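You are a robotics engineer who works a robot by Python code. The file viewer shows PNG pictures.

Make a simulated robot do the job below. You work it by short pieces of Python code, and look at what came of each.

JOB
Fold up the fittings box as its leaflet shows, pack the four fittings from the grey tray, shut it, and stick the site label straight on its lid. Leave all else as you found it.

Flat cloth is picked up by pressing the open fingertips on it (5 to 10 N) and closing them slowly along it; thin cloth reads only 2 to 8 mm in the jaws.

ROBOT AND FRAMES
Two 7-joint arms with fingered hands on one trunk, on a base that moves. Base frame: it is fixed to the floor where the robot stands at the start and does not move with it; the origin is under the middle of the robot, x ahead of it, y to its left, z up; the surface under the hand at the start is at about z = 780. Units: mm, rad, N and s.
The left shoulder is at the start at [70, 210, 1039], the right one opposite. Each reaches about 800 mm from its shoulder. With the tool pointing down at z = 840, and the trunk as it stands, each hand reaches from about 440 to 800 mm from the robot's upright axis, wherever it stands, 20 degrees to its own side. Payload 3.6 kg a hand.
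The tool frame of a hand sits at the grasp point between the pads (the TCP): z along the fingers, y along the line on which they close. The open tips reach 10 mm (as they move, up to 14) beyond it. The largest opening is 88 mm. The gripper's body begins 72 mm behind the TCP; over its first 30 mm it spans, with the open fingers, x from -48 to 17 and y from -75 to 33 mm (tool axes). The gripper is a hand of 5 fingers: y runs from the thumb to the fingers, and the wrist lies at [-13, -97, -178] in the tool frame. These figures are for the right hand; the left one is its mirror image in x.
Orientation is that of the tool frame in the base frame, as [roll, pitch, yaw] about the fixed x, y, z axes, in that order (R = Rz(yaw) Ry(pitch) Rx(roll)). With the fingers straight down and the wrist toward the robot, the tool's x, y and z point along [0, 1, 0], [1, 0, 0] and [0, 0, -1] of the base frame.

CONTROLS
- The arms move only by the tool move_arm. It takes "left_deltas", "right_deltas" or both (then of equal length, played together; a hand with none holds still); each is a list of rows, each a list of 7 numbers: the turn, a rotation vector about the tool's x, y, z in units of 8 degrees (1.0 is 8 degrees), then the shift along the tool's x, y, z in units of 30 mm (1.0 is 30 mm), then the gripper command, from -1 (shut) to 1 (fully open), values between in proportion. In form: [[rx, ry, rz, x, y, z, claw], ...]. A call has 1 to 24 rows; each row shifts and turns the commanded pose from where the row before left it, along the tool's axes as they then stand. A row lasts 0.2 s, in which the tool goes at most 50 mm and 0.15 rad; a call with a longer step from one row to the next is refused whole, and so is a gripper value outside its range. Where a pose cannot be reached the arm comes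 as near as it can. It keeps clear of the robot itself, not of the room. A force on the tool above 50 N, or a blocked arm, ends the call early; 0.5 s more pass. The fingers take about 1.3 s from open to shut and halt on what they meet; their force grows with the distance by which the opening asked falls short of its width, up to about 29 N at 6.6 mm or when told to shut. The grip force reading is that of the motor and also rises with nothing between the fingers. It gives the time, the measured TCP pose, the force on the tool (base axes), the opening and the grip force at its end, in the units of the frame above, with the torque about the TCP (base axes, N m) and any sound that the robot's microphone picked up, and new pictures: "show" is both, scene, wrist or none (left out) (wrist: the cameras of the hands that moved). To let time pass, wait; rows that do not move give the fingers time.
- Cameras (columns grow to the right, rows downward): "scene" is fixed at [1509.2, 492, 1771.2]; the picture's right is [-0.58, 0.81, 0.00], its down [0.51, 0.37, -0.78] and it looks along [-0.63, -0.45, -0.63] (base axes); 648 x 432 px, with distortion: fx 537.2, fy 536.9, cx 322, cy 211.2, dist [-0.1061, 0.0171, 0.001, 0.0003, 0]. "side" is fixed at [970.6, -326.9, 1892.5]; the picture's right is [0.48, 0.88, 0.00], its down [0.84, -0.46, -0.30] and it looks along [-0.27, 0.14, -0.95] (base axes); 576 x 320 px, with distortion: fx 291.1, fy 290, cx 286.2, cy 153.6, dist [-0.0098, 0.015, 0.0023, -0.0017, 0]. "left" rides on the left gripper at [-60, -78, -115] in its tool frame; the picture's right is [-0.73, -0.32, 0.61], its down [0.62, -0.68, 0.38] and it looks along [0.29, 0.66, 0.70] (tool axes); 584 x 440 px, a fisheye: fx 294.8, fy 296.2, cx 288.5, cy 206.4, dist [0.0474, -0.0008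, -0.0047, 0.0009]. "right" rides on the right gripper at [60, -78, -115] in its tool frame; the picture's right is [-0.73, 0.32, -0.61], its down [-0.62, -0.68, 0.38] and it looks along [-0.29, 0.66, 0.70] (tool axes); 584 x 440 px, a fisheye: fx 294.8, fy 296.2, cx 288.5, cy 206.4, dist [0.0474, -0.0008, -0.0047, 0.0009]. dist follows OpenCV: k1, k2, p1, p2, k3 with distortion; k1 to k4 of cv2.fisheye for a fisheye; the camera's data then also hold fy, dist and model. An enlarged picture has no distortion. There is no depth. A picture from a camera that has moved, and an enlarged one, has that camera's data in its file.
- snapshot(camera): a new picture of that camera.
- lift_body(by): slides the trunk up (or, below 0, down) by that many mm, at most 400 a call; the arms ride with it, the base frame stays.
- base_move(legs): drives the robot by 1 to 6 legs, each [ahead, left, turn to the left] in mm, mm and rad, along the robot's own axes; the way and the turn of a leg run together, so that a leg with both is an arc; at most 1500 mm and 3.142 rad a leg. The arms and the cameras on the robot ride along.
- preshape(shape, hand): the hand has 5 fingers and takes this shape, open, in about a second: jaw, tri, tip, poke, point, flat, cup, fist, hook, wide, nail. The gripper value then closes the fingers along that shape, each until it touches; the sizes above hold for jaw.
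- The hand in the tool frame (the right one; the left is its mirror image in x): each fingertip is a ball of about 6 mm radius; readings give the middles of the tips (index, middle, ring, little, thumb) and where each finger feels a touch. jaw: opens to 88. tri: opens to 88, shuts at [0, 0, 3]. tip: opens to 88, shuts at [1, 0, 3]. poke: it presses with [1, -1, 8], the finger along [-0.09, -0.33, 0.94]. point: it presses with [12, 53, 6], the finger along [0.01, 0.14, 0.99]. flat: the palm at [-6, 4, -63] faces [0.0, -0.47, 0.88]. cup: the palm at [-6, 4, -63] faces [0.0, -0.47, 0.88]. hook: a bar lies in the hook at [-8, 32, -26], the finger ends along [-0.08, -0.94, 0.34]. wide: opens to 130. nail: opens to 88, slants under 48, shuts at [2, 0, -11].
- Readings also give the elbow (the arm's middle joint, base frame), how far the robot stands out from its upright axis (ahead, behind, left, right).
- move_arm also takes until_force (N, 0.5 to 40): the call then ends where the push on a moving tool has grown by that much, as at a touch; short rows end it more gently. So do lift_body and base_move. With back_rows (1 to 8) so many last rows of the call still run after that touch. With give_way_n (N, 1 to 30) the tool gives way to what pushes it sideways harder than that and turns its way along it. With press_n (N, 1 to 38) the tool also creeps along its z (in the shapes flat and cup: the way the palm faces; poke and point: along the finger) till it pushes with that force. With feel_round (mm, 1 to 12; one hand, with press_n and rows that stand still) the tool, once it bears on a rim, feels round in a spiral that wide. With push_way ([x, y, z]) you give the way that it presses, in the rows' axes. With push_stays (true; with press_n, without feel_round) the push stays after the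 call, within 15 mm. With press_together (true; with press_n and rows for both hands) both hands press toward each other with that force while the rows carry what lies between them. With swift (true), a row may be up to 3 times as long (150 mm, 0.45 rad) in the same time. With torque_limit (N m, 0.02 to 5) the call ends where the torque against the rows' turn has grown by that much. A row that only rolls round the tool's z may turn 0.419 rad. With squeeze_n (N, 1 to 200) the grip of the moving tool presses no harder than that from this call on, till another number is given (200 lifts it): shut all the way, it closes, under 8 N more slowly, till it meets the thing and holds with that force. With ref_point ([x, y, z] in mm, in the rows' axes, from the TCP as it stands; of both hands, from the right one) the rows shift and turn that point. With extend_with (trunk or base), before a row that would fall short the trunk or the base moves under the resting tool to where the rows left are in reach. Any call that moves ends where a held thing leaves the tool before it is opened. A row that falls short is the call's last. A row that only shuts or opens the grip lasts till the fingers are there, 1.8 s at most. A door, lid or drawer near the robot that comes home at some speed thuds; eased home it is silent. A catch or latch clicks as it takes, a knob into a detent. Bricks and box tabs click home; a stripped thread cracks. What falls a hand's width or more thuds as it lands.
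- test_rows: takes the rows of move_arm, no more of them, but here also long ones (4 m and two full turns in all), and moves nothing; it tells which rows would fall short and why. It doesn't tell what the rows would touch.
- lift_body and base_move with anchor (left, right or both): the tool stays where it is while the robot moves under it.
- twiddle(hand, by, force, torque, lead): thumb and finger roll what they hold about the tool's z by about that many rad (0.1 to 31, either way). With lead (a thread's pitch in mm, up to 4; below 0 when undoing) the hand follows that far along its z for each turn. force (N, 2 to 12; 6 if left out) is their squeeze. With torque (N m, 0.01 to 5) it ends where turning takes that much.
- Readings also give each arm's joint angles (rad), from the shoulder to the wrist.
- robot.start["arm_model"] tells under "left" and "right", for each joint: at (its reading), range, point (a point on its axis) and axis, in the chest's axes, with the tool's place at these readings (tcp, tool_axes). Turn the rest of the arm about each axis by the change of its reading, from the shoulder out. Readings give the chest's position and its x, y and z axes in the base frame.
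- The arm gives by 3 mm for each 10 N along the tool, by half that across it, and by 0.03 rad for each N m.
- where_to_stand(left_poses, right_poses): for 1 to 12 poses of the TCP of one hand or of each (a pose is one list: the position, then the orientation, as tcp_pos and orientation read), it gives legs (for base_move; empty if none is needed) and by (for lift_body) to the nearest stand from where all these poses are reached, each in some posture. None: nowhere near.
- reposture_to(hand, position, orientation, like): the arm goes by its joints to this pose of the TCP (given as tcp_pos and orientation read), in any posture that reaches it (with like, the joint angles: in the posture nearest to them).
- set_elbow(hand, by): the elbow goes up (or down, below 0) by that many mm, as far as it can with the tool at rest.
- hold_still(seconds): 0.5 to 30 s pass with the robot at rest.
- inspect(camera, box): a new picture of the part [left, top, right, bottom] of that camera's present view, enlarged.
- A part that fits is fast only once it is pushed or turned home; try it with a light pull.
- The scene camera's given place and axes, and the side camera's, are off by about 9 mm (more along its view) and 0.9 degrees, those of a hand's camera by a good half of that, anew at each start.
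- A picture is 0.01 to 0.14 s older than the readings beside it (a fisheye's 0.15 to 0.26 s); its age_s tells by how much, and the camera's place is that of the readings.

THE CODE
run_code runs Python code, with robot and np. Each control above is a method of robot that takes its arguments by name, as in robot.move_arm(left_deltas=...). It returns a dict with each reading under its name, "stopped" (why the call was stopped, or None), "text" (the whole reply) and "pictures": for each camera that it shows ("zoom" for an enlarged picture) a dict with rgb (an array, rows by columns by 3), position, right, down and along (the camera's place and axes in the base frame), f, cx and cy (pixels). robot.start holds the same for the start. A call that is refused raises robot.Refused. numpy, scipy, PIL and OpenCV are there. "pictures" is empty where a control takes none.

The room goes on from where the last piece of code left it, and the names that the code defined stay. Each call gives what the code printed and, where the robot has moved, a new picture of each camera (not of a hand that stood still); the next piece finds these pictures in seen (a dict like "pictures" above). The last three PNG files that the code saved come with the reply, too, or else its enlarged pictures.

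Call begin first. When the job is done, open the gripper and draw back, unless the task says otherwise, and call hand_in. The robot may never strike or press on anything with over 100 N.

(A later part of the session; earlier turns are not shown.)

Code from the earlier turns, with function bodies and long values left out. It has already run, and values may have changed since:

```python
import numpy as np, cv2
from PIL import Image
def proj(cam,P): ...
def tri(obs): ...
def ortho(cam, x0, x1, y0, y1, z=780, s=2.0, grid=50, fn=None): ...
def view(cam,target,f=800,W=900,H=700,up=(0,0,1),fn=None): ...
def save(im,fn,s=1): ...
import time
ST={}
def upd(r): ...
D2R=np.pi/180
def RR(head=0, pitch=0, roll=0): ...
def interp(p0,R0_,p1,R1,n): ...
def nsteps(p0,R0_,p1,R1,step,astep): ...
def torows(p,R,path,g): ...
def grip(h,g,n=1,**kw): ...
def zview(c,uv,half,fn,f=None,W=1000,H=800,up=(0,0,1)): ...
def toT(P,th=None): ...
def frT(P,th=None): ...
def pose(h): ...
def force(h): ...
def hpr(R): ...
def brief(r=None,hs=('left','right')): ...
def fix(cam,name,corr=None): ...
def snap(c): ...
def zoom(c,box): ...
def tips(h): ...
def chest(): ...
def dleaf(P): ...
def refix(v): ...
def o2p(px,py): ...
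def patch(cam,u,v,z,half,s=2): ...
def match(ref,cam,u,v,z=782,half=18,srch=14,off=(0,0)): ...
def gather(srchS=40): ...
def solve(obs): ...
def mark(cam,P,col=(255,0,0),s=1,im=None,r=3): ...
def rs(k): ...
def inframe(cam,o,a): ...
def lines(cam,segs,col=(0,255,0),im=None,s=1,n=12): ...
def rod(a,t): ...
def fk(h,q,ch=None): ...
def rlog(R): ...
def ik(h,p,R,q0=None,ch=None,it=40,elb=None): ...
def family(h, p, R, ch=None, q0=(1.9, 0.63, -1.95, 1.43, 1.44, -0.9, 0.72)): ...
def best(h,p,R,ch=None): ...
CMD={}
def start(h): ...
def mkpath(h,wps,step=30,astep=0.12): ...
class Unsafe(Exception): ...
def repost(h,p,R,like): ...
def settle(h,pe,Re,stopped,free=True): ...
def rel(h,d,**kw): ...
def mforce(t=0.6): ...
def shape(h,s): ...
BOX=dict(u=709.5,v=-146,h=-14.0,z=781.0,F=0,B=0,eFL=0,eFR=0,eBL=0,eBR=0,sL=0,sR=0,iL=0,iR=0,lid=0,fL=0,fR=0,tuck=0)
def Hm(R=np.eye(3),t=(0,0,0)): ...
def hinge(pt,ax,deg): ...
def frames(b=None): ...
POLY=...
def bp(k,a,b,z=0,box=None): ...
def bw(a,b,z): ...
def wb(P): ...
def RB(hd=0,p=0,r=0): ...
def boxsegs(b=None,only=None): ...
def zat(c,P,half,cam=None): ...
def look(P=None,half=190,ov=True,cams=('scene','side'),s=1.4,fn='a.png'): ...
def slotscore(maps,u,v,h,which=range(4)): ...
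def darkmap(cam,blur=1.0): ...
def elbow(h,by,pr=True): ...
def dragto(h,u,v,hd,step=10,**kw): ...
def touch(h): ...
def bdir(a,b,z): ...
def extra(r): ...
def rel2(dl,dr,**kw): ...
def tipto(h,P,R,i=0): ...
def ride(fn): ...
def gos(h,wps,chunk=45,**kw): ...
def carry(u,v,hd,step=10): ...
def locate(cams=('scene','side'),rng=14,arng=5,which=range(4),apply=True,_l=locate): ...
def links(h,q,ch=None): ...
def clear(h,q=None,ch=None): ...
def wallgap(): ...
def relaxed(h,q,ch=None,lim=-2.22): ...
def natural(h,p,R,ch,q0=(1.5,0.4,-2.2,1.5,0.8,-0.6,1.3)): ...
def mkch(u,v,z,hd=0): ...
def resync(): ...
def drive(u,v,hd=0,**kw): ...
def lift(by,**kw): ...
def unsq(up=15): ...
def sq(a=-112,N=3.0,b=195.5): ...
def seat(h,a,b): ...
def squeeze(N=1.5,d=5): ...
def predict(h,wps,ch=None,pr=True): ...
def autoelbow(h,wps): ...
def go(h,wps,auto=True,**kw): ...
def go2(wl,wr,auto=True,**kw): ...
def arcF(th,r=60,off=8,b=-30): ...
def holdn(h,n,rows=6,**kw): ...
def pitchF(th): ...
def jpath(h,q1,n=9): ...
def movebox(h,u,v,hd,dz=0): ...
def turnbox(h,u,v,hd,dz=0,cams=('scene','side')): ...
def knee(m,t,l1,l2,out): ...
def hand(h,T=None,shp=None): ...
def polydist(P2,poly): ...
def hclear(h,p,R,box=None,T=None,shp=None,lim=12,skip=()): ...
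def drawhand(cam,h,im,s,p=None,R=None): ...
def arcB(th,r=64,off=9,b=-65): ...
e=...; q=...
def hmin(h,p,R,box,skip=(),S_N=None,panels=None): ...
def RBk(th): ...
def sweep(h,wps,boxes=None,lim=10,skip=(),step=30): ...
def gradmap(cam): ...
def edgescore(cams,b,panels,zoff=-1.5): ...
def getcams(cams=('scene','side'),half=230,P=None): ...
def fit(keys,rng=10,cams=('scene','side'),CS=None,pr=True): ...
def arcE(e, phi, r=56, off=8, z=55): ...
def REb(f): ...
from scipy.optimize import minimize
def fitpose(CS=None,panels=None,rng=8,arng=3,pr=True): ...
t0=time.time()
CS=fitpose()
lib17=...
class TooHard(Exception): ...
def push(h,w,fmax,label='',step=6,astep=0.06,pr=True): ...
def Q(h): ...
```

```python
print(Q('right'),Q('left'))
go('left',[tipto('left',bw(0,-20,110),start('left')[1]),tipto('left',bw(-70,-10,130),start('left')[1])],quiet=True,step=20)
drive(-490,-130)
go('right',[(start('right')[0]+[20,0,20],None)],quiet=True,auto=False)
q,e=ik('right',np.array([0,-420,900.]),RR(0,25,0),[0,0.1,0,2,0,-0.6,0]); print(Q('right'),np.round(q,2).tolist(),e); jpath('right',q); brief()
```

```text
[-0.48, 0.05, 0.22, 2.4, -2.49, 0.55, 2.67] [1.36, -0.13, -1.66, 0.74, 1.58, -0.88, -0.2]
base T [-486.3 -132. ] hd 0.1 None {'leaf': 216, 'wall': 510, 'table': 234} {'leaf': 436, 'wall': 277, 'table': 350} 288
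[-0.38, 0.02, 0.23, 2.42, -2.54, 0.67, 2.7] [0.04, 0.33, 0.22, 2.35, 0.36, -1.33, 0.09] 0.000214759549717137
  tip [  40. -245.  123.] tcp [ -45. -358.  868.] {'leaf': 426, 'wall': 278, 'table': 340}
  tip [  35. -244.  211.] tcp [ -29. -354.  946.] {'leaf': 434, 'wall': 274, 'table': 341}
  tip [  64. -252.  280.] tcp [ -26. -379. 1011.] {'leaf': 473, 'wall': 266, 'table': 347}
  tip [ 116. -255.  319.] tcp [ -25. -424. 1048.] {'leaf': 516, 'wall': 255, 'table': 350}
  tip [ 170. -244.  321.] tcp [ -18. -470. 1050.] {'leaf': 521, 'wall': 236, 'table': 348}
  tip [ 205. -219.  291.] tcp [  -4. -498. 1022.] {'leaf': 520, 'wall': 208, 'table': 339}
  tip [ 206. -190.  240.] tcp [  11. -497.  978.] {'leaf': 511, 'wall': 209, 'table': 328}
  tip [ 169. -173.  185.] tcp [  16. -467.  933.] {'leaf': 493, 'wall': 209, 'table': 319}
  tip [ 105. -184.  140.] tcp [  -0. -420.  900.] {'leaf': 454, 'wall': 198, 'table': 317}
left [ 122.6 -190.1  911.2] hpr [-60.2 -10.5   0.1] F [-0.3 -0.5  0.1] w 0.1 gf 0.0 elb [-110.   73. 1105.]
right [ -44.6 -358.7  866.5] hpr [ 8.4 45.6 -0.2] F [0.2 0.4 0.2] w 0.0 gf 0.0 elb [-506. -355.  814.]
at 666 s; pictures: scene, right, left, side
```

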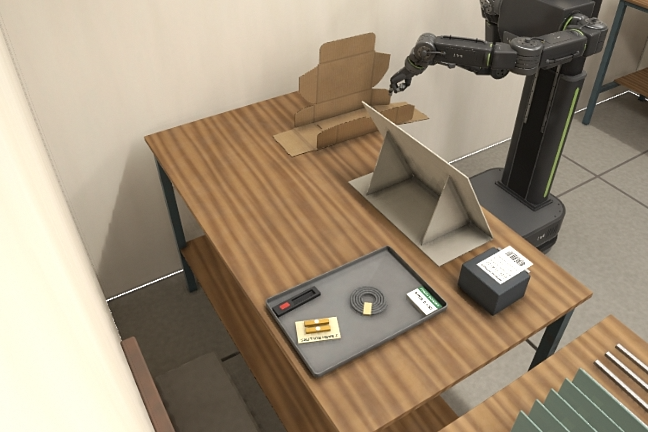

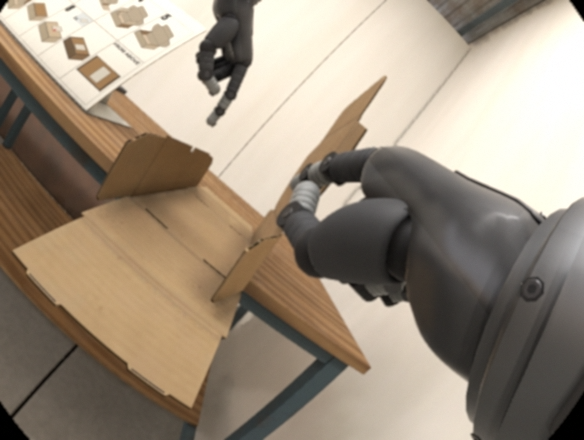

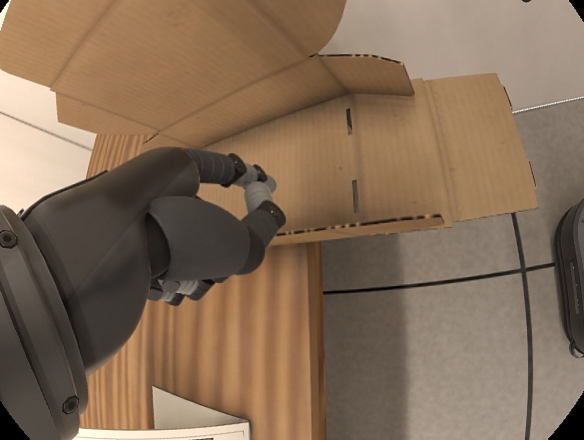

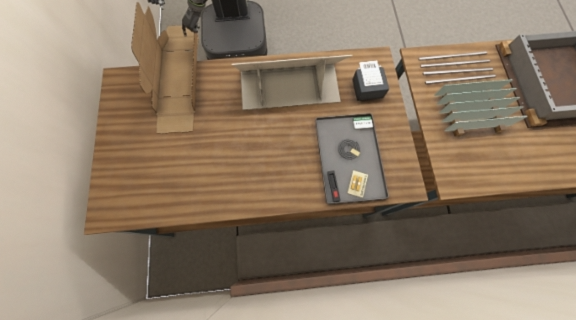

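```python
drive(-550,-150)
q,e=ik('right',np.array([-40,-400,900.]),RR(0,25,0),[0,0.1,0,2,0,-0.6,0]); repost('right',[-40,-400,900.],RR(0,25,0),q); resync()
CS=fitpose(getcams(('scene','side','left'))); fit([('B',8),('lid',6),('eBR',25),('F',5),('sR',12)],CS=CS)
H=tipto('right',bw(-15,-35,5),RB(90,-5,0)); print(hclear('right',*H,skip=('Id',),lim=15))
for ch in(mkch(-330,-200,1110),mkch(-330,-180,1180),mkch(-300,-160,1150)):
    f=family('right',*H,ch,q0=(0.6,0.5,-0.3,1.5,0.3,-1.2,0.3)); print(ch[0],[(round(q[2],1),round(q[5],2),clear('right',q,ch)['wall']) for q in f[::4]])
    for th in(97,55):
        t=th*D2R; P=tipto('left',bw(79+62*np.cos(t)-8*np.sin(t),35,62*np.sin(t)+8*np.cos(t)),RB(20,0,0)); q,e=ik('left',*P,None,ch,80); print('   ',np.round(q,2).tolist(),round(e,3),clear('left',q,ch),hclear('left',*P,box={**BOX,'B':th},skip=('Id',)))
```

```text
base T [-554.2 -153.7] hd 0.5 None {'leaf': 272, 'wall': 491, 'table': 256} {'leaf': 484, 'wall': 259, 'table': 401} 268
right [ -40.5 -399.4  900.5] hpr [-0.  25.2  0.1] F [0.4 0.1 0.3] w 0.0 gf 0.1 elb [-407. -614.  948.]
[0.284, 1.004, -0.424, 2.314, 0.257, -1.155, 0.939]
pose [ 236.3 -312.5  -91.5] [np.float64(64.1), np.float64(64.1), np.float64(64.0)]
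{'B': (99.5, [99.0, 100.0, 101.0]), 'lid': (-4.0, [-5.0, -3.0, -2.0]), 'eBR': (20.8, [19.0, 22.0, 23.0]), 'F': (83.7, [85.0, 82.0, 83.0]), 'sR': (-7.8, [-7.0, -9.0, -11.0])}
{'wrist/fR': -2, 'ring/fR': 12}
[-327. -200. 1110.] [(np.float64(-1.5), np.float64(-1.41), 79), (np.float64(-1.9), np.float64(-1.24), 82), (np.float64(-2.3), np.float64(-1.03), 105)]
    [1.37, -0.0, -1.52, 0.88, 1.66, -0.89, -0.47] 0.0 {'leaf': 169, 'wall': 384, 'table': 147} {'Im/B': 2, 'Im/lid': 2, 'Ip/lid': 4}
    [1.36, -0.18, -1.5, 0.65, 1.67, -0.89, -0.53] 0.001 {'leaf': 203, 'wall': 339, 'table': 142} {}
[-327. -180. 1180.] [(np.float64(-0.9), np.float64(-1.41), 117), (np.float64(-1.3), np.float64(-1.32), 97), (np.float64(-1.7), np.float64(-1.2), 95), (np.float64(-2.1), np.float64(-1.06), 105), (np.float64(-2.4), np.float64(-0.89), 142)]
    [1.24, -0.16, -1.51, 0.59, 1.68, -0.82, -0.66] 0.0 {'leaf': 176, 'wall': 384, 'table': 147} {'Im/B': 2, 'Im/lid': 2, 'Ip/lid': 4}
    [1.23, -0.4, -1.37, 0.08, 1.71, -0.84, -0.92] 0.046 {'leaf': 168, 'wall': 390, 'table': 131} {}
[-297. -160. 1150.] [(np.float64(-1.1), np.float64(-1.41), 91), (np.float64(-1.5), np.float64(-1.3), 86), (np.float64(-2.0), np.float64(-1.18), 90), (np.float64(-2.3), np.float64(-1.02), 113)]
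    [1.31, -0.08, -1.58, 0.89, 1.58, -0.8, -0.37] 0.001 {'leaf': 166, 'wall': 384, 'table': 147} {'Im/B': 2, 'Im/lid': 2, 'Ip/lid': 4}
    [1.29, -0.29, -1.55, 0.6, 1.62, -0.81, -0.48] 0.0 {'leaf': 200, 'wall': 339, 'table': 142} {}
at 671 s; pictures: scene, right, left, side
```

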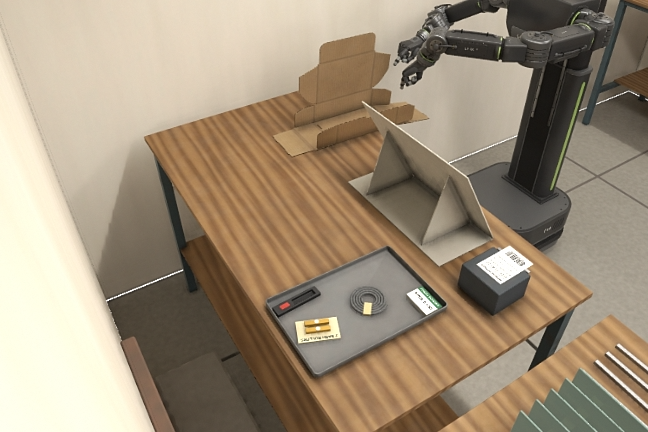

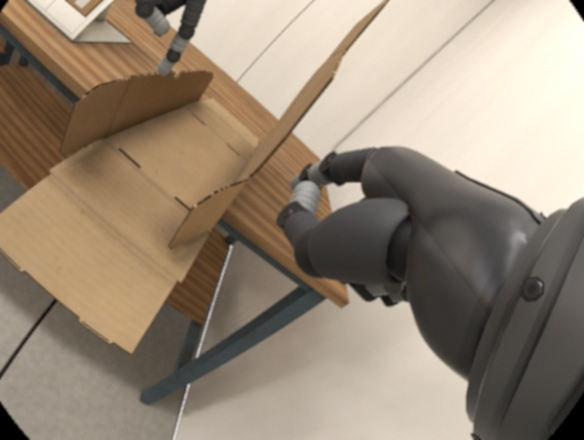

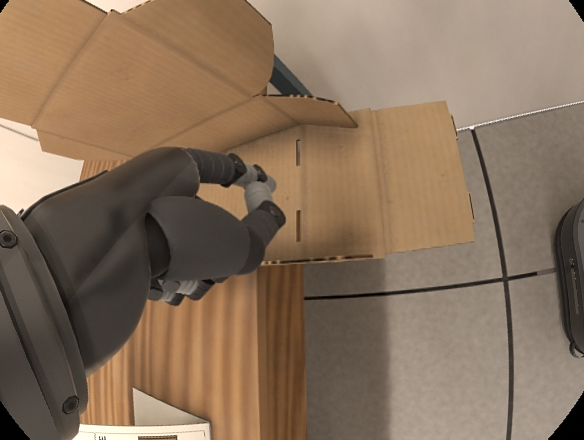

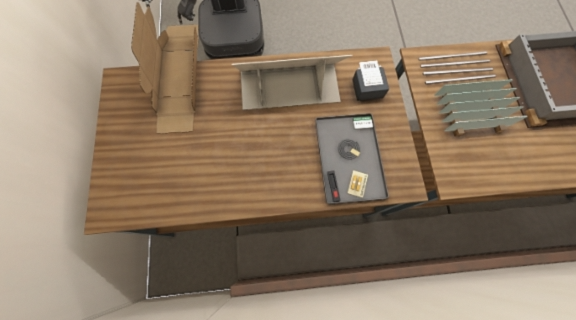

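```python
lib18=r'''
def aclear(h,q=None,box=None,ch=None):
    L=links(h,ST[h+'_joint angles'] if q is None else q,ch)[:16]; L[:,3]-=8; best=(1e9,'')
    for k,M in frames(box).items():
        Qq=(L[:,:3]-M[:3,3])@M[:3,:3]; best=min(best,(round((np.hypot(polydist(Qq[:,:2],POLY[k]),Qq[:,2]+1.5)-L[:,3]-1.5).min()),k))
    return best
def sweep(h,wps,boxes=None,lim=10,skip=(),step=30,ch=None):
    q=np.array(ST[h+'_joint angles']); p,R=start(h); cur={}
    for i,w in enumerate(wps):
        w=(p if w[0] is None else np.array(w[0],float),R if w[1] is None else w[1]); worst={}; em=0; cl={}; ac=(999,'')
        bx=boxes[i] if boxes else None
        if bx is not None: cur.update(bx)
        B={**BOX,**cur}; path=interp(p,R,*w,nsteps(p,R,*w,step,0.15))
        for j,(pp,RR_) in enumerate(path):
            q,e=ik(h,pp,RR_,q,ch); em=max(em,e)
            for k,v in clear(h,q,ch).items(): cl[k]=min(cl.get(k,1e9),v)
            if bx is None or j==len(path)-1:
                ac=min(ac,aclear(h,q,B,ch))
                for k,v in hclear(h,pp,RR_,box=B,lim=lim,skip=skip).items(): worst[k]=min(v,worst.get(k,99))
        print(i,np.round(q,2).tolist(),'e%.3f'%em,list(cl.values()),ac,worst); p,R=w
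def hh(pl=None,pr=None):
    # least gap between the two hands and arms
    out=[]
    for h,P in(('left',pl),('right',pr)):
        p,R=P or pose(h); S,N=hand(h); q=ST[h+'_joint angles'] if P is None else ik(h,p,R)[0]; L=links(h,q)[8:16]; L[:,3]-=8
        out.append((np.vstack([np.c_[S[:,:3]@R.T+p,S[:,3]],L]),N+['fore']*8))
    (A,NA),(B,NB)=out; D=np.linalg.norm(A[:,None,:3]-B[None,:,:3],axis=2)-A[:,None,3]-B[None,:,3]; i,j=np.unravel_index(D.argmin(),D.shape)
    return round(D.min()),NA[i],NB[j]
'''
exec(lib18)
go('left',[([60,-90,920],RB(25,0,0))],quiet=True)
go('right',[([-60,-300,900],RB(82,20,0))],quiet=True,auto=False); elbow('right',-100)
lift(50,anchor='both')
print(hh()); drive(-470,-190); go('right',[([-20,-300,900],RB(82,20,0))],quiet=True,auto=False)
RH=RB(82,12,0); W=[tipto('right',bw(-22,-60,100),RH),tipto('right',bw(-22,-35,60),RH),tipto('right',bw(-22,-35,5),RH)]
sweep('right',W,skip=('Id',),ch=mkch(-340,-190,1160)); print(hh())
```

```text
right elbow -> [-242. -536. 1187.] {'leaf': 406, 'wall': 121, 'table': 367}
chest [-549.5 -149.8 1158.1] None {'leaf': 221, 'wall': 617, 'table': 258} {'leaf': 405, 'wall': 134, 'table': 367} 138
(161, 'Id', 'Id')
base T [-468.8 -185.5] hd 0.3 None {'leaf': 166, 'wall': 579, 'table': 229} {'leaf': 374, 'wall': 97, 'table': 298} 106
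  >> right hand out of reach, approached as far as the arm can: row 2 (row 2: joint 3, 6 at its end (1 is at the shoulder); short by 11.0 mm and 0.017 rad)
0 [2.01, 0.2, -2.57, 2.22, 0.6, -1.23, 2.57] e0.094 [278, 203, 207] (64, 'fR') {}
1 [1.86, 0.22, -2.57, 2.07, 0.52, -1.2, 2.52] e0.000 [260, 198, 160] (29, 'fR') {}
2 [1.68, 0.22, -2.56, 1.94, 0.42, -1.23, 2.53] e0.000 [255, 198, 119] (1, 'fR') {'cam/eFR': 10}
(156, 'Id', 'Id')
at 680 s; pictures: scene, right, left, side
```

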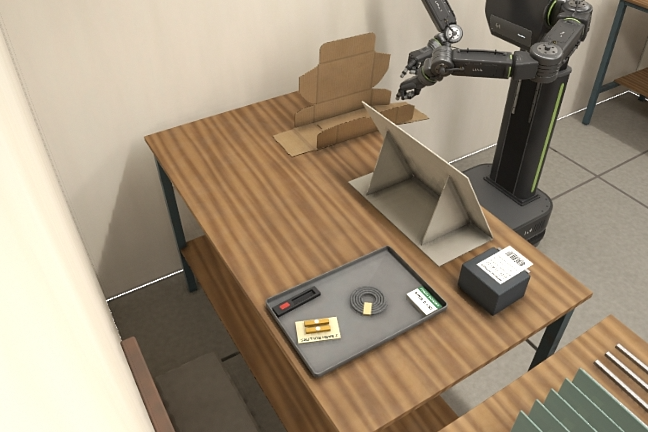

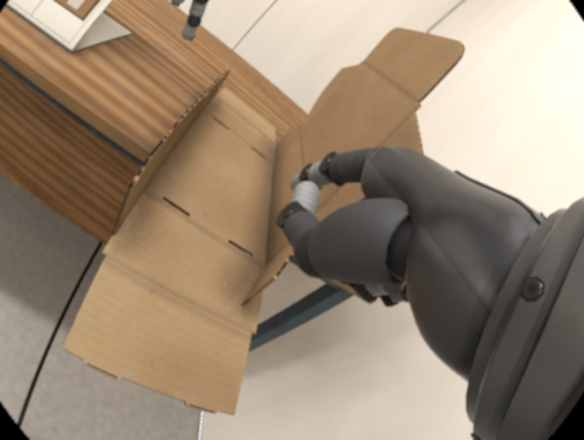

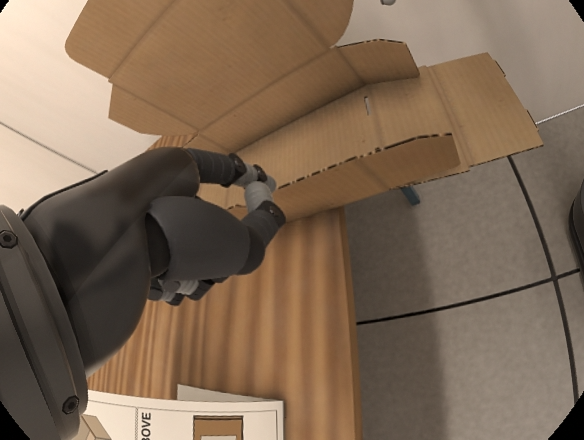

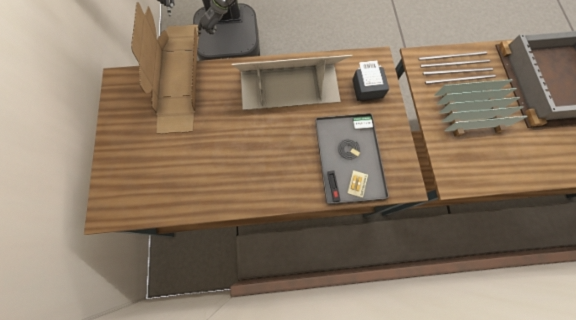

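```python
CMD['right']=pose('right'); print(Q('right'))
W=[tipto('right',bw(-25,-80,120),RB(85,32,0))]; sweep('right',W,skip=('Id',)); print(hh(pr=W[0]))
for q in family('right',*W[0],q0=ST['right_joint angles'])[::3]: print(np.round(q,2).tolist(),fk('right',q)[2][3].round(),clear('right',q),aclear('right',q))
```

```text
[2.04, 0.28, -2.56, 2.36, 0.51, -1.42, 2.59]
0 [1.84, 0.23, -2.57, 1.91, 0.27, -1.32, 2.51] e0.000 [285, 187, 213] (91, 'fR') {}
(90, 'Id', 'Td')
[0.18, -0.01, -0.36, 1.9, -0.5, -0.99, 0.52] [-315. -384.  859.] {'leaf': 285, 'wall': 261, 'table': 213} (96, 'fR')
[0.29, 0.22, -0.56, 1.9, -0.46, -1.12, 0.8] [-285. -448.  873.] {'leaf': 285, 'wall': 200, 'table': 213} (96, 'fR')
[0.46, 0.41, -0.8, 1.9, -0.38, -1.22, 1.05] [-251. -500.  905.] {'leaf': 285, 'wall': 154, 'table': 213} (96, 'fR')
[0.66, 0.55, -1.07, 1.91, -0.3, -1.3, 1.29] [-216. -534.  947.] {'leaf': 285, 'wall': 127, 'table': 213} (96, 'fR')
[0.9, 0.62, -1.36, 1.91, -0.2, -1.36, 1.5] [-184. -551.  994.] {'leaf': 285, 'wall': 117, 'table': 213} (95, 'fR')
[1.14, 0.63, -1.66, 1.91, -0.11, -1.39, 1.71] [-156. -554. 1043.] {'leaf': 285, 'wall': 115, 'table': 213} (91, 'fR')
[1.38, 0.59, -1.95, 1.91, -0.0, -1.4, 1.93] [-132. -543. 1094.] {'leaf': 285, 'wall': 121, 'table': 213} (89, 'fR')
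[1.6, 0.48, -2.22, 1.91, 0.11, -1.39, 2.16] [-113. -516. 1146.] {'leaf': 285, 'wall': 141, 'table': 213} (88, 'fR')
[1.78, 0.31, -2.48, 1.91, 0.22, -1.35, 2.41] [-100. -472. 1195.] {'leaf': 285, 'wall': 178, 'table': 213} (90, 'fR')
at 680 s; pictures: none, as the robot has not moved
```

```python
rel('left',(0,40,20),quiet=True)
go('right',[tipto('right',bw(-25,-80,120),RB(85,36,0))],quiet=True,auto=False); elbow('right',-400); print(Q('right'))
drive(-360,-200,anchor='both'); print(Q('right'),Q('left'))
RH=RB(84,22,0); W=[tipto('right',bw(-15,-40,60),RB(84,28,0)),tipto('right',bw(-15,-30,5),RH)]
sweep('right',W,skip=('Id',))
def inB(th,b=30,r=62,off=8):
    t=th*D2R; return bw(79+r*np.cos(t)-off*np.sin(t),b,r*np.sin(t)+off*np.cos(t))
RL=RB(12,8,0); WL=[tipto('left',bw(-20,40,130),RL),tipto('left',inB(112,40),RL),tipto('left',inB(97,40),RL),tipto('left',inB(52,40),RL)]
sweep('left',WL,[None,None,{'B':97},{'B':52}],skip=('Id',)); print([hh(w,W[-1]) for w in WL])
```

```text
right elbow -> [ -96. -450. 1199.] {'leaf': 286, 'wall': 199, 'table': 211}
[1.79, 0.23, -2.57, 1.9, 0.2, -1.41, 2.53]
  >> cut short: leg 1
base T [-463.7 -189.4] hd 0.5 None {'leaf': 160, 'wall': 619, 'table': 250} {'leaf': 287, 'wall': 196, 'table': 210} 219
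[1.8, 0.24, -2.57, 1.92, 0.2, -1.42, 2.52] [1.41, 0.59, -1.42, 1.3, 1.74, -1.02, -0.55]
0 [1.69, 0.22, -2.56, 1.65, 0.26, -1.16, 2.48] e0.000 [266, 197, 149] (50, 'fR') {}
1 [1.58, 0.19, -2.57, 1.48, 0.3, -1.0, 2.45] e0.000 [261, 206, 112] (37, 'fR') {'cam/eFR': -13, 'Tp/bot': 1, 'Td/bot': 1, 'Mm/bot': 7, 'Md/bot': 7, 'Mp/bot': 7, 'Rp/bot': 9, 'Rm/bot': 9}
0 [1.39, -0.21, -1.17, 0.04, 1.91, -1.15, -1.38] e0.293 [136, 474, 186] (176, 'F') {}
1 [1.24, -0.32, -1.09, 0.04, 1.77, -0.99, -1.39] e0.430 [162, 415, 112] (78, 'F') {}
2 [1.24, -0.34, -1.07, 0.04, 1.74, -0.98, -1.36] e0.447 [196, 402, 115] (77, 'F') {'Im/B': 4, 'Im/lid': 4, 'Ip/lid': 9}
3 [1.21, -0.4, -1.05, 0.04, 1.65, -0.93, -1.31] e0.519 [212, 373, 108] (59, 'F') {}
[(114, 'Id', 'Ip'), (68, 'Tp', 'Ip'), (74, 'Tp', 'Ip'), (70, 'fore', 'wrist')]
at 685 s; pictures: scene, right, left, side
```

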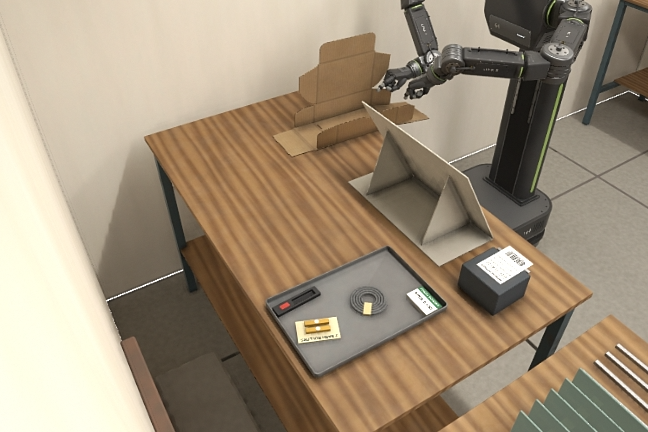

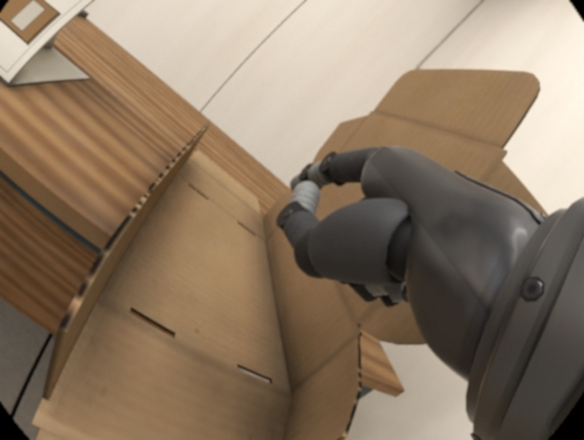

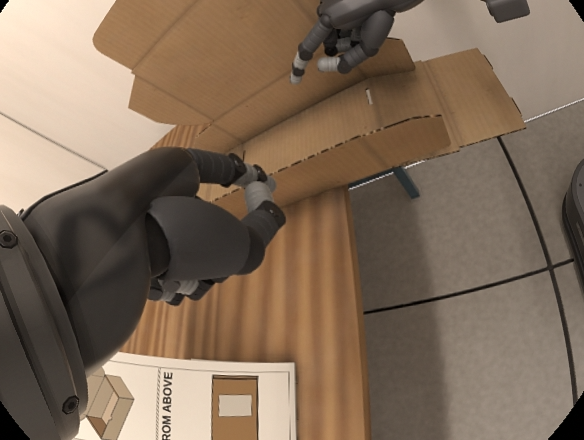

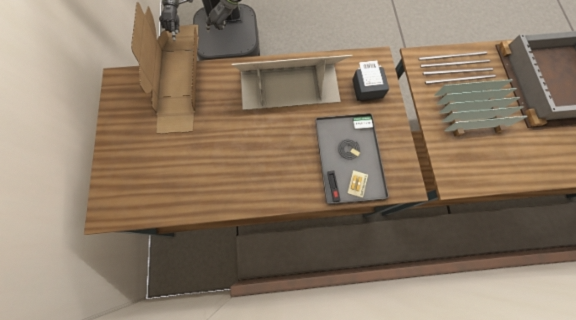

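```python
resync()
for o in((85,24,0),(95,24,0),(95,15,0),(100,28,0)):
    P=tipto('right',bw(-30,-70,105),RB(*o)); f=family('right',*P,q0=ST['right_joint angles']); print(o,hclear('right',*P),[(round(float(q[2]),1),round(float(q[5]),2),aclear('right',q)[0]) for q in f[::4]])
```

```text
(85, 24, 0) {} [(-0.3, -1.12, 80), (-0.6, -1.25, 80), (-0.9, -1.33, 80), (-1.3, -1.36, 77), (-1.7, -1.35, 73), (-2.1, -1.3, 73), (-2.4, -1.2, 77)]
(95, 24, 0) {} [(-0.3, -1.08, 58), (-0.6, -1.12, 58), (-0.9, -1.14, 58), (-1.3, -1.13, 58), (-1.7, -1.12, 58), (-2.1, -1.09, 58), (-2.5, -1.04, 58)]
(95, 15, 0) {} [(-0.3, -1.3, 50), (-0.6, -1.3, 50), (-0.9, -1.26, 50), (-1.3, -1.19, 50), (-1.7, -1.1, 50), (-2.1, -1.0, 50), (-2.5, -0.87, 50)]
(100, 28, 0) {} [(-0.3, -0.94, 53), (-0.6, -0.96, 53), (-0.9, -0.97, 53), (-1.3, -0.99, 53), (-1.7, -1.0, 53), (-2.1, -1.01, 53), (-2.5, -1.02, 53)]
at 685 s; pictures: none, as the robot has not moved
```

```python
go('right',[tipto('right',bw(-30,-70,105),RB(95,24,0))],quiet=True,auto=False); elbow('right',-400); print(Q('right'))
go('right',[tipto('right',bw(-20,-35,90),RB(95,24,0))],quiet=True,auto=False)
rel('left',(50,0,0),quiet=True); lift(30,anchor='both')
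drive(-350,-190,anchor='both'); print(Q('right'),Q('left'))
for o in((92,14,0),(90,8,0)):
    RH=RB(*o); W=[tipto('right',bw(-12,-30,50),RH),tipto('right',bw(-12,-30,5),RH)]
    sweep('right',W,skip=('Id',))
RL=RB(25,8,0); WL=[tipto('left',bw(-20,30,130),RL),tipto('left',inB(112,30),RL),tipto('left',inB(97,30),RL),tipto('left',inB(52,30),RL)]
sweep('left',WL,[None,None,{'B':97},{'B':52}],skip=('Id',)); print([hh(w,W[-1]) for w in WL])
```

```text
right elbow -> [-259. -490.  896.] {'leaf': 283, 'wall': 161, 'table': 205}
[0.39, 0.35, -0.58, 1.9, -0.09, -1.12, 0.67]
chest [-459.8 -187.5 1186.7] None {'leaf': 117, 'wall': 619, 'table': 245} {'leaf': 274, 'wall': 168, 'table': 170} 185
base T [-351.4 -186.1] hd 0.3 None {'leaf': 118, 'wall': 617, 'table': 246} {'leaf': 276, 'wall': 141, 'table': 171} 163
[0.09, 0.42, -0.56, 2.09, -0.25, -1.06, 0.74] [1.35, 0.75, -1.47, 1.63, 1.61, -0.92, -0.36]
0 [0.15, 0.38, -0.57, 1.99, -0.13, -1.18, 0.71] e0.000 [273, 146, 146] (5, 'fR') {'ring/fR': 3, 'wrist/fR': 4}
1 [0.11, 0.37, -0.58, 1.86, -0.2, -1.04, 0.75] e0.000 [271, 153, 113] (7, 'fR') {'wrist/fR': 6, 'ring/fR': 6, 'Tp/bot': 9, 'Td/bot': 9}
0 [0.21, 0.35, -0.56, 1.98, -0.06, -1.33, 0.68] e0.000 [273, 150, 152] (2, 'fR') {'ring/fR': 4, 'wrist/fR': 0}
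1 [0.17, 0.34, -0.57, 1.86, -0.11, -1.19, 0.72] e0.000 [269, 162, 116] (3, 'fR') {'wrist/fR': 1, 'ring/fR': 10}
0 [1.27, 0.27, -1.45, 1.14, 1.6, -0.75, -0.45] e0.000 [118, 466, 199] (182, 'F') {}
1 [1.15, -0.01, -1.45, 0.77, 1.62, -0.65, -0.62] e0.000 [140, 398, 124] (87, 'F') {}
2 [1.16, -0.06, -1.45, 0.73, 1.62, -0.65, -0.61] e0.000 [168, 383, 130] (91, 'F') {'Im/B': 4, 'Im/lid': 4, 'Ip/lid': 8}
3 [1.17, -0.39, -1.33, 0.19, 1.74, -0.68, -0.94] e0.001 [186, 336, 123] (87, 'F') {}
[(99, 'Id', 'Ip'), (40, 'Tp', 'Ip'), (47, 'Tp', 'Ip'), (31, 'cam', 'ring')]
at 694 s; pictures: scene, right, left, side
```

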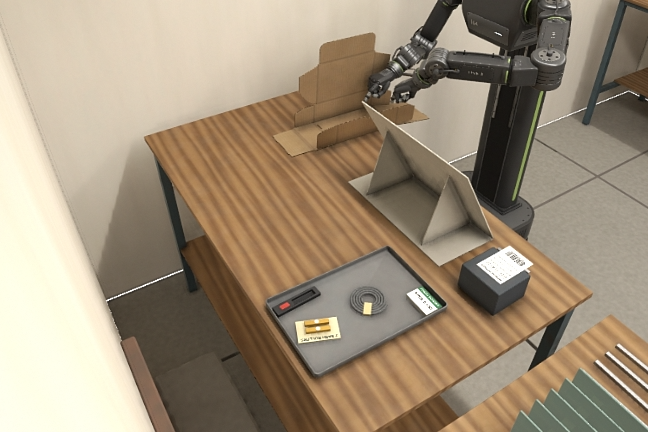

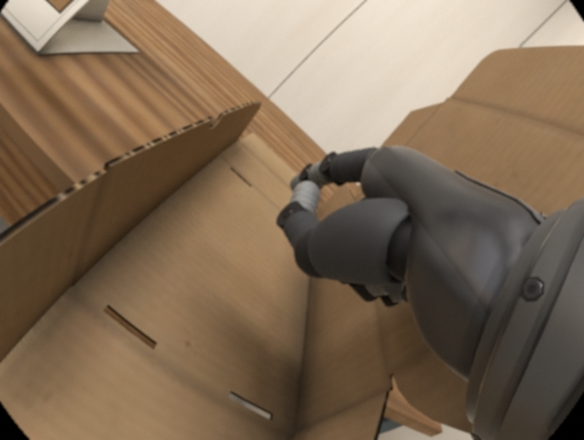

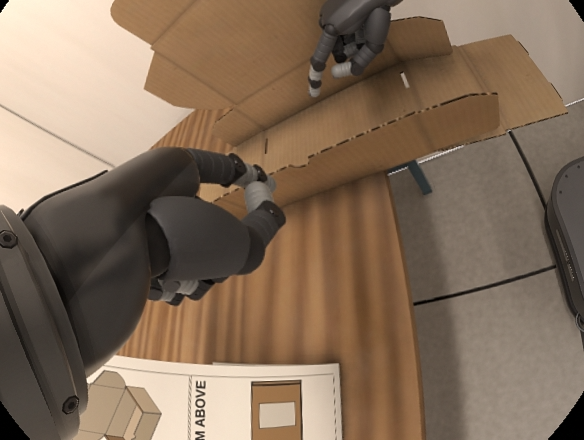

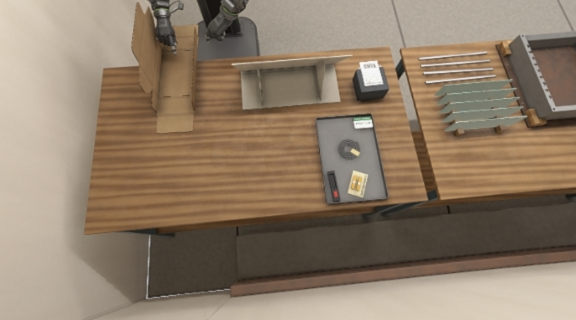

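```python
RH=RB(92,13,0); W=[tipto('right',bw(-21,-30,50),RH),tipto('right',bw(-21,-30,16),RH)]
sweep('right',W,skip=('Id',)); go('right',W,step=15,quiet=True,auto=False)
def sethold(h,n,d=22):
    import io,contextlib
    with contextlib.redirect_stdout(io.StringIO()): r=rel(h,(0,0,-d),step=3,until_force=2,quiet=True,auto=False)
    t=touch(h); z=wb(tips(h)[0]); print('holder',h,z,t,bool(r['stopped']))
    if not r['stopped'] or z[2]>12: raise TooHard('holder not on the bottom')
    holdn(h,n)
sethold('right',16)
RL=RB(25,16,0)
go('left',[tipto('left',bw(-20,32,130),RL),tipto('left',inB(114,32),RL)],step=20,quiet=True,auto=False); print(hh())
for th in(100,88,76,66,56): push('left',tipto('left',inB(th,32),RL),8,th)
for th in(70,85,100,112): push('left',tipto('left',inB(th,32),RL),8,th)
BOX['B']=88; CS=fitpose(rng=4,arng=1.5); fit([('B',10),('lid',6),('eBR',25),('F',5)],CS=CS)
```

```text
0 [0.17, 0.36, -0.58, 1.98, -0.14, -1.21, 0.7] e0.000 [265, 150, 147] (10, 'fR') {'ring/fR': 7, 'wrist/fR': 9}
1 [0.14, 0.35, -0.59, 1.89, -0.18, -1.11, 0.73] e0.000 [262, 160, 121] (12, 'fR') {}
holder right [-24.5 -27.9   5.4] {'I': [-24.8, -28.1, 1.1]} True
right [ 156.5 -300.8  771.3] hpr [ 0.4 14.7  0.5] F [-4.3 -1.2 14.9] w 0.0 gf 0.1 elb [-221. -483.  894.]
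(40, 'Tp', 'Ip')
100 Fbox [-0.4  0.   0.2] {}
88 Fbox [-0.3 -0.3 -0.2] {}
76 Fbox [-1.1  0.1 -0.2] {'I': [90.8, 31.1, 59.9]}
66 Fbox [-1.2 -0.4  0.7] {'I': [105.4, 33.0, 58.7]}
56 Fbox [-0.4 -0.2  0.4] {'I': [114.7, 29.7, 53.4]}
70 Fbox [ 0.3 -0.1  0.1] {}
85 Fbox [-0.1  0.1 -0.2] {}
100 Fbox [0.  0.2 0. ] {}
112 Fbox [-0.   0.1 -0. ] {}
pose [ 236.6 -313.5  -91.2] [np.float64(50.7), np.float64(50.7), np.float64(50.7)]
{'B': (78.0, [78.0, 89.0]), 'lid': (-10.0, [-10.0, 2.0]), 'eBR': (26.2, [29.0, 17.0]), 'F': (84.0, [85.0, 82.0])}
at 719 s; pictures: scene, right, left, side
```

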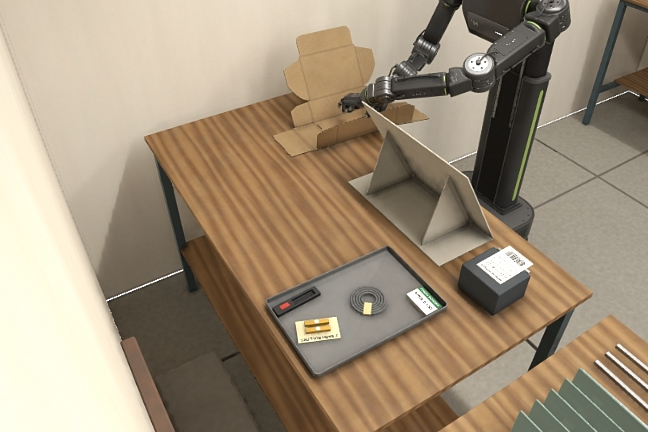

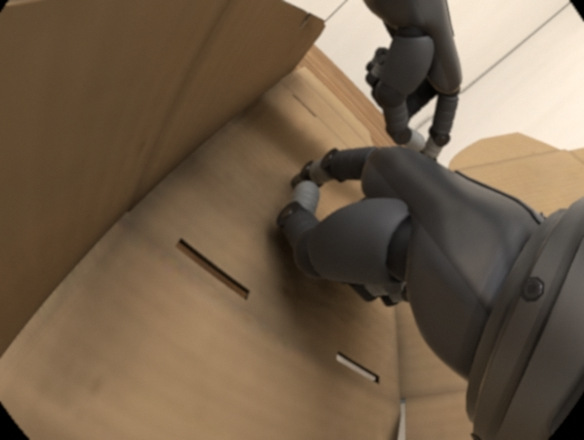

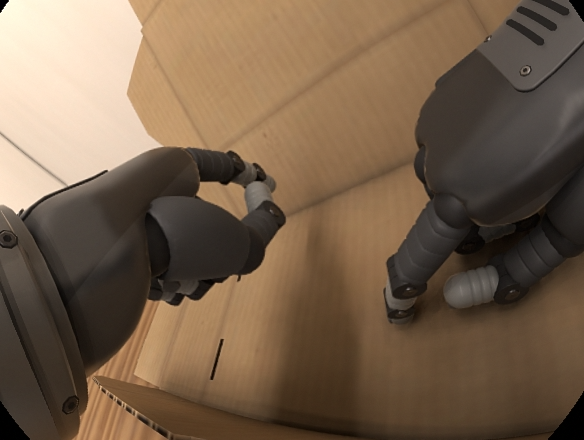

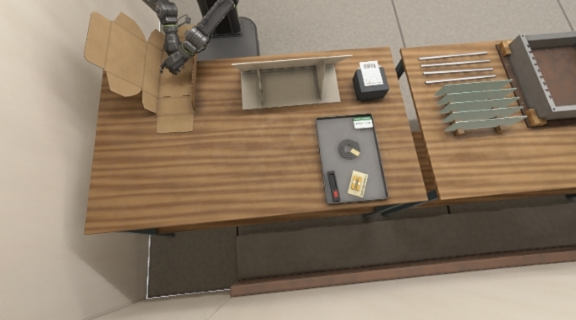

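```python
BOX.update(B=64,lid=-3,eBR=20); CS=fit([('B',12),('lid',6),('eBR',25)],CS=CS)
go('left',[tipto('left',bw(-10,32,130),RL)],quiet=True,auto=False)
go('right',[tipto('right',bw(-15,-35,60),RB(92,20,0)),tipto('right',bw(-10,-110,95),RB(92,24,0))],step=15,quiet=True,auto=False)
RLh=RB(25,-10,0)
W=[tipto('right',bw(20,-160,90),RB(88,26,0)),tipto('right',bp('eBR',125,-175,16),RB(80,26,0))]
for e in(15,0,-14): W.append(tipto('right',bp('eBR',125,-178,8,{**BOX,'eBR':e}),RB(80,26,0)))
sweep('right',W,[None,None,{'eBR':15},{'eBR':0},{'eBR':-14}],skip=('Id',)); print(Q('right'))
```

```text
{'B': (64.7, [73.0, 64.0]), 'lid': (-4.2, [-5.0, -4.0]), 'eBR': (22.9, [28.0, 23.0])}
0 [-0.37, 0.5, -0.53, 2.42, -0.61, -1.07, 0.92] e0.000 [338, 116, 246] (157, 'eBR') {}
1 [-0.47, 0.49, -0.45, 2.33, -0.73, -1.01, 1.07] e0.000 [378, 116, 256] (151, 'iR') {'Mm/eBR': 0, 'Mp/eBR': 0}
2 [-0.52, 0.52, -0.42, 2.33, -0.74, -0.97, 1.12] e0.000 [408, 107, 263] (151, 'iR') {'Im/eBR': 5, 'Mm/eBR': 7, 'Mp/eBR': 7}
3 [-0.56, 0.55, -0.38, 2.32, -0.74, -0.93, 1.16] e0.000 [421, 98, 265] (148, 'iR') {'Im/eBR': 7, 'Mm/eBR': 8, 'Mp/eBR': 8}
4 [-0.58, 0.58, -0.35, 2.3, -0.73, -0.9, 1.2] e0.000 [432, 90, 263] (143, 'iR') {'Im/eBR': 9}
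[-0.12, 0.44, -0.57, 2.31, -0.38, -1.16, 0.77]
at 724 s; pictures: scene, right, left, side
```

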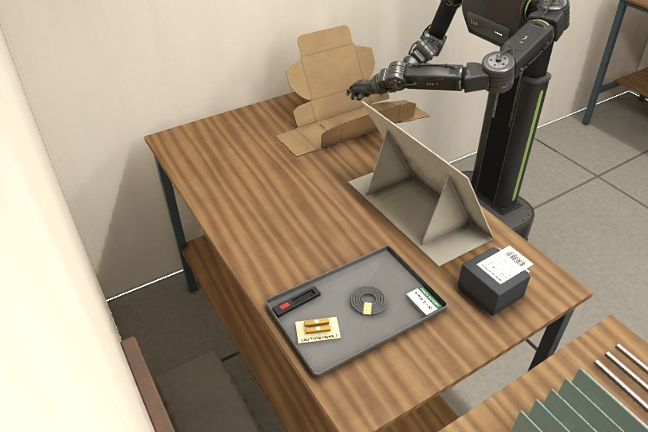

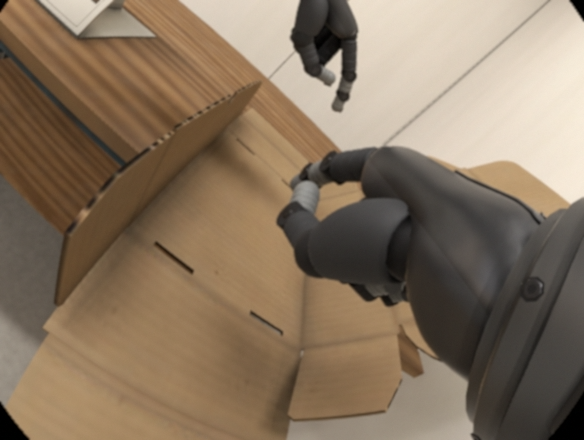

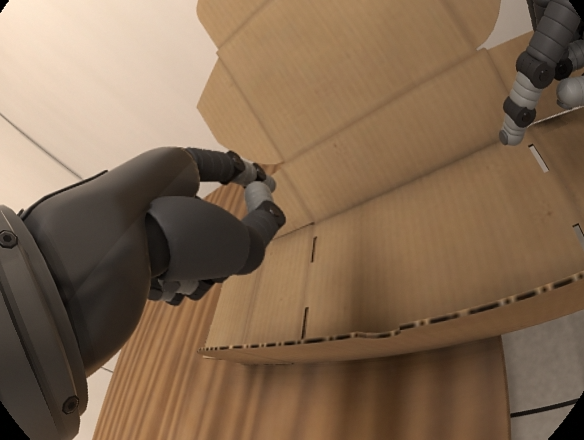

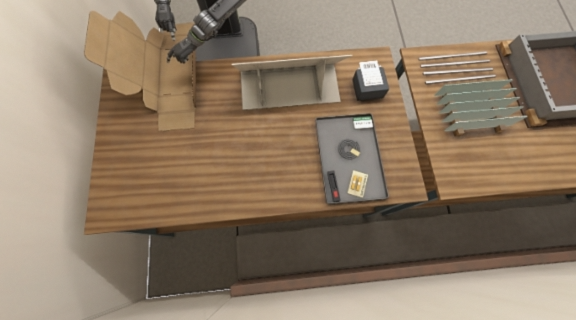

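```python
import inspect as _i
CS=getcams()
fitpose(CS)
fit(['F','B',('eBR',25),'lid','sR'],CS=CS)
look()
brief()
c=snap('scene'); save(Image.fromarray(c['rgb']),'b.png',2)
c=snap('side'); save(Image.fromarray(c['rgb']),'c.png',2)
```

```text
pose [ 222.5 -315.6  -89.8] [np.float64(51.1), np.float64(51.6), np.float64(51.6)]
{'F': (84.1, [84.0, 74.0]), 'B': (64.2, [56.0, 65.0]), 'eBR': (16.8, [10.0, 18.0]), 'lid': (-4.6, [-5.0, -4.0]), 'sR': (-7.2, [-7.0, -9.0])}
left [ 260.3 -254.3  895.3] hpr [-66.3  16.1  -0.1] F [0.3 1.3 0.4] w 80.7 gf 0.1 elb [   6.   84. 1086.]
right [  81.2 -312.1  852.2] hpr [ 1.  22.4 -0.5] F [-0.3  0.7 -1.1] w 0.0 gf 0.0 elb [-286. -515.  903.]
at 724 s; pictures: a.png, b.png, c.png
```

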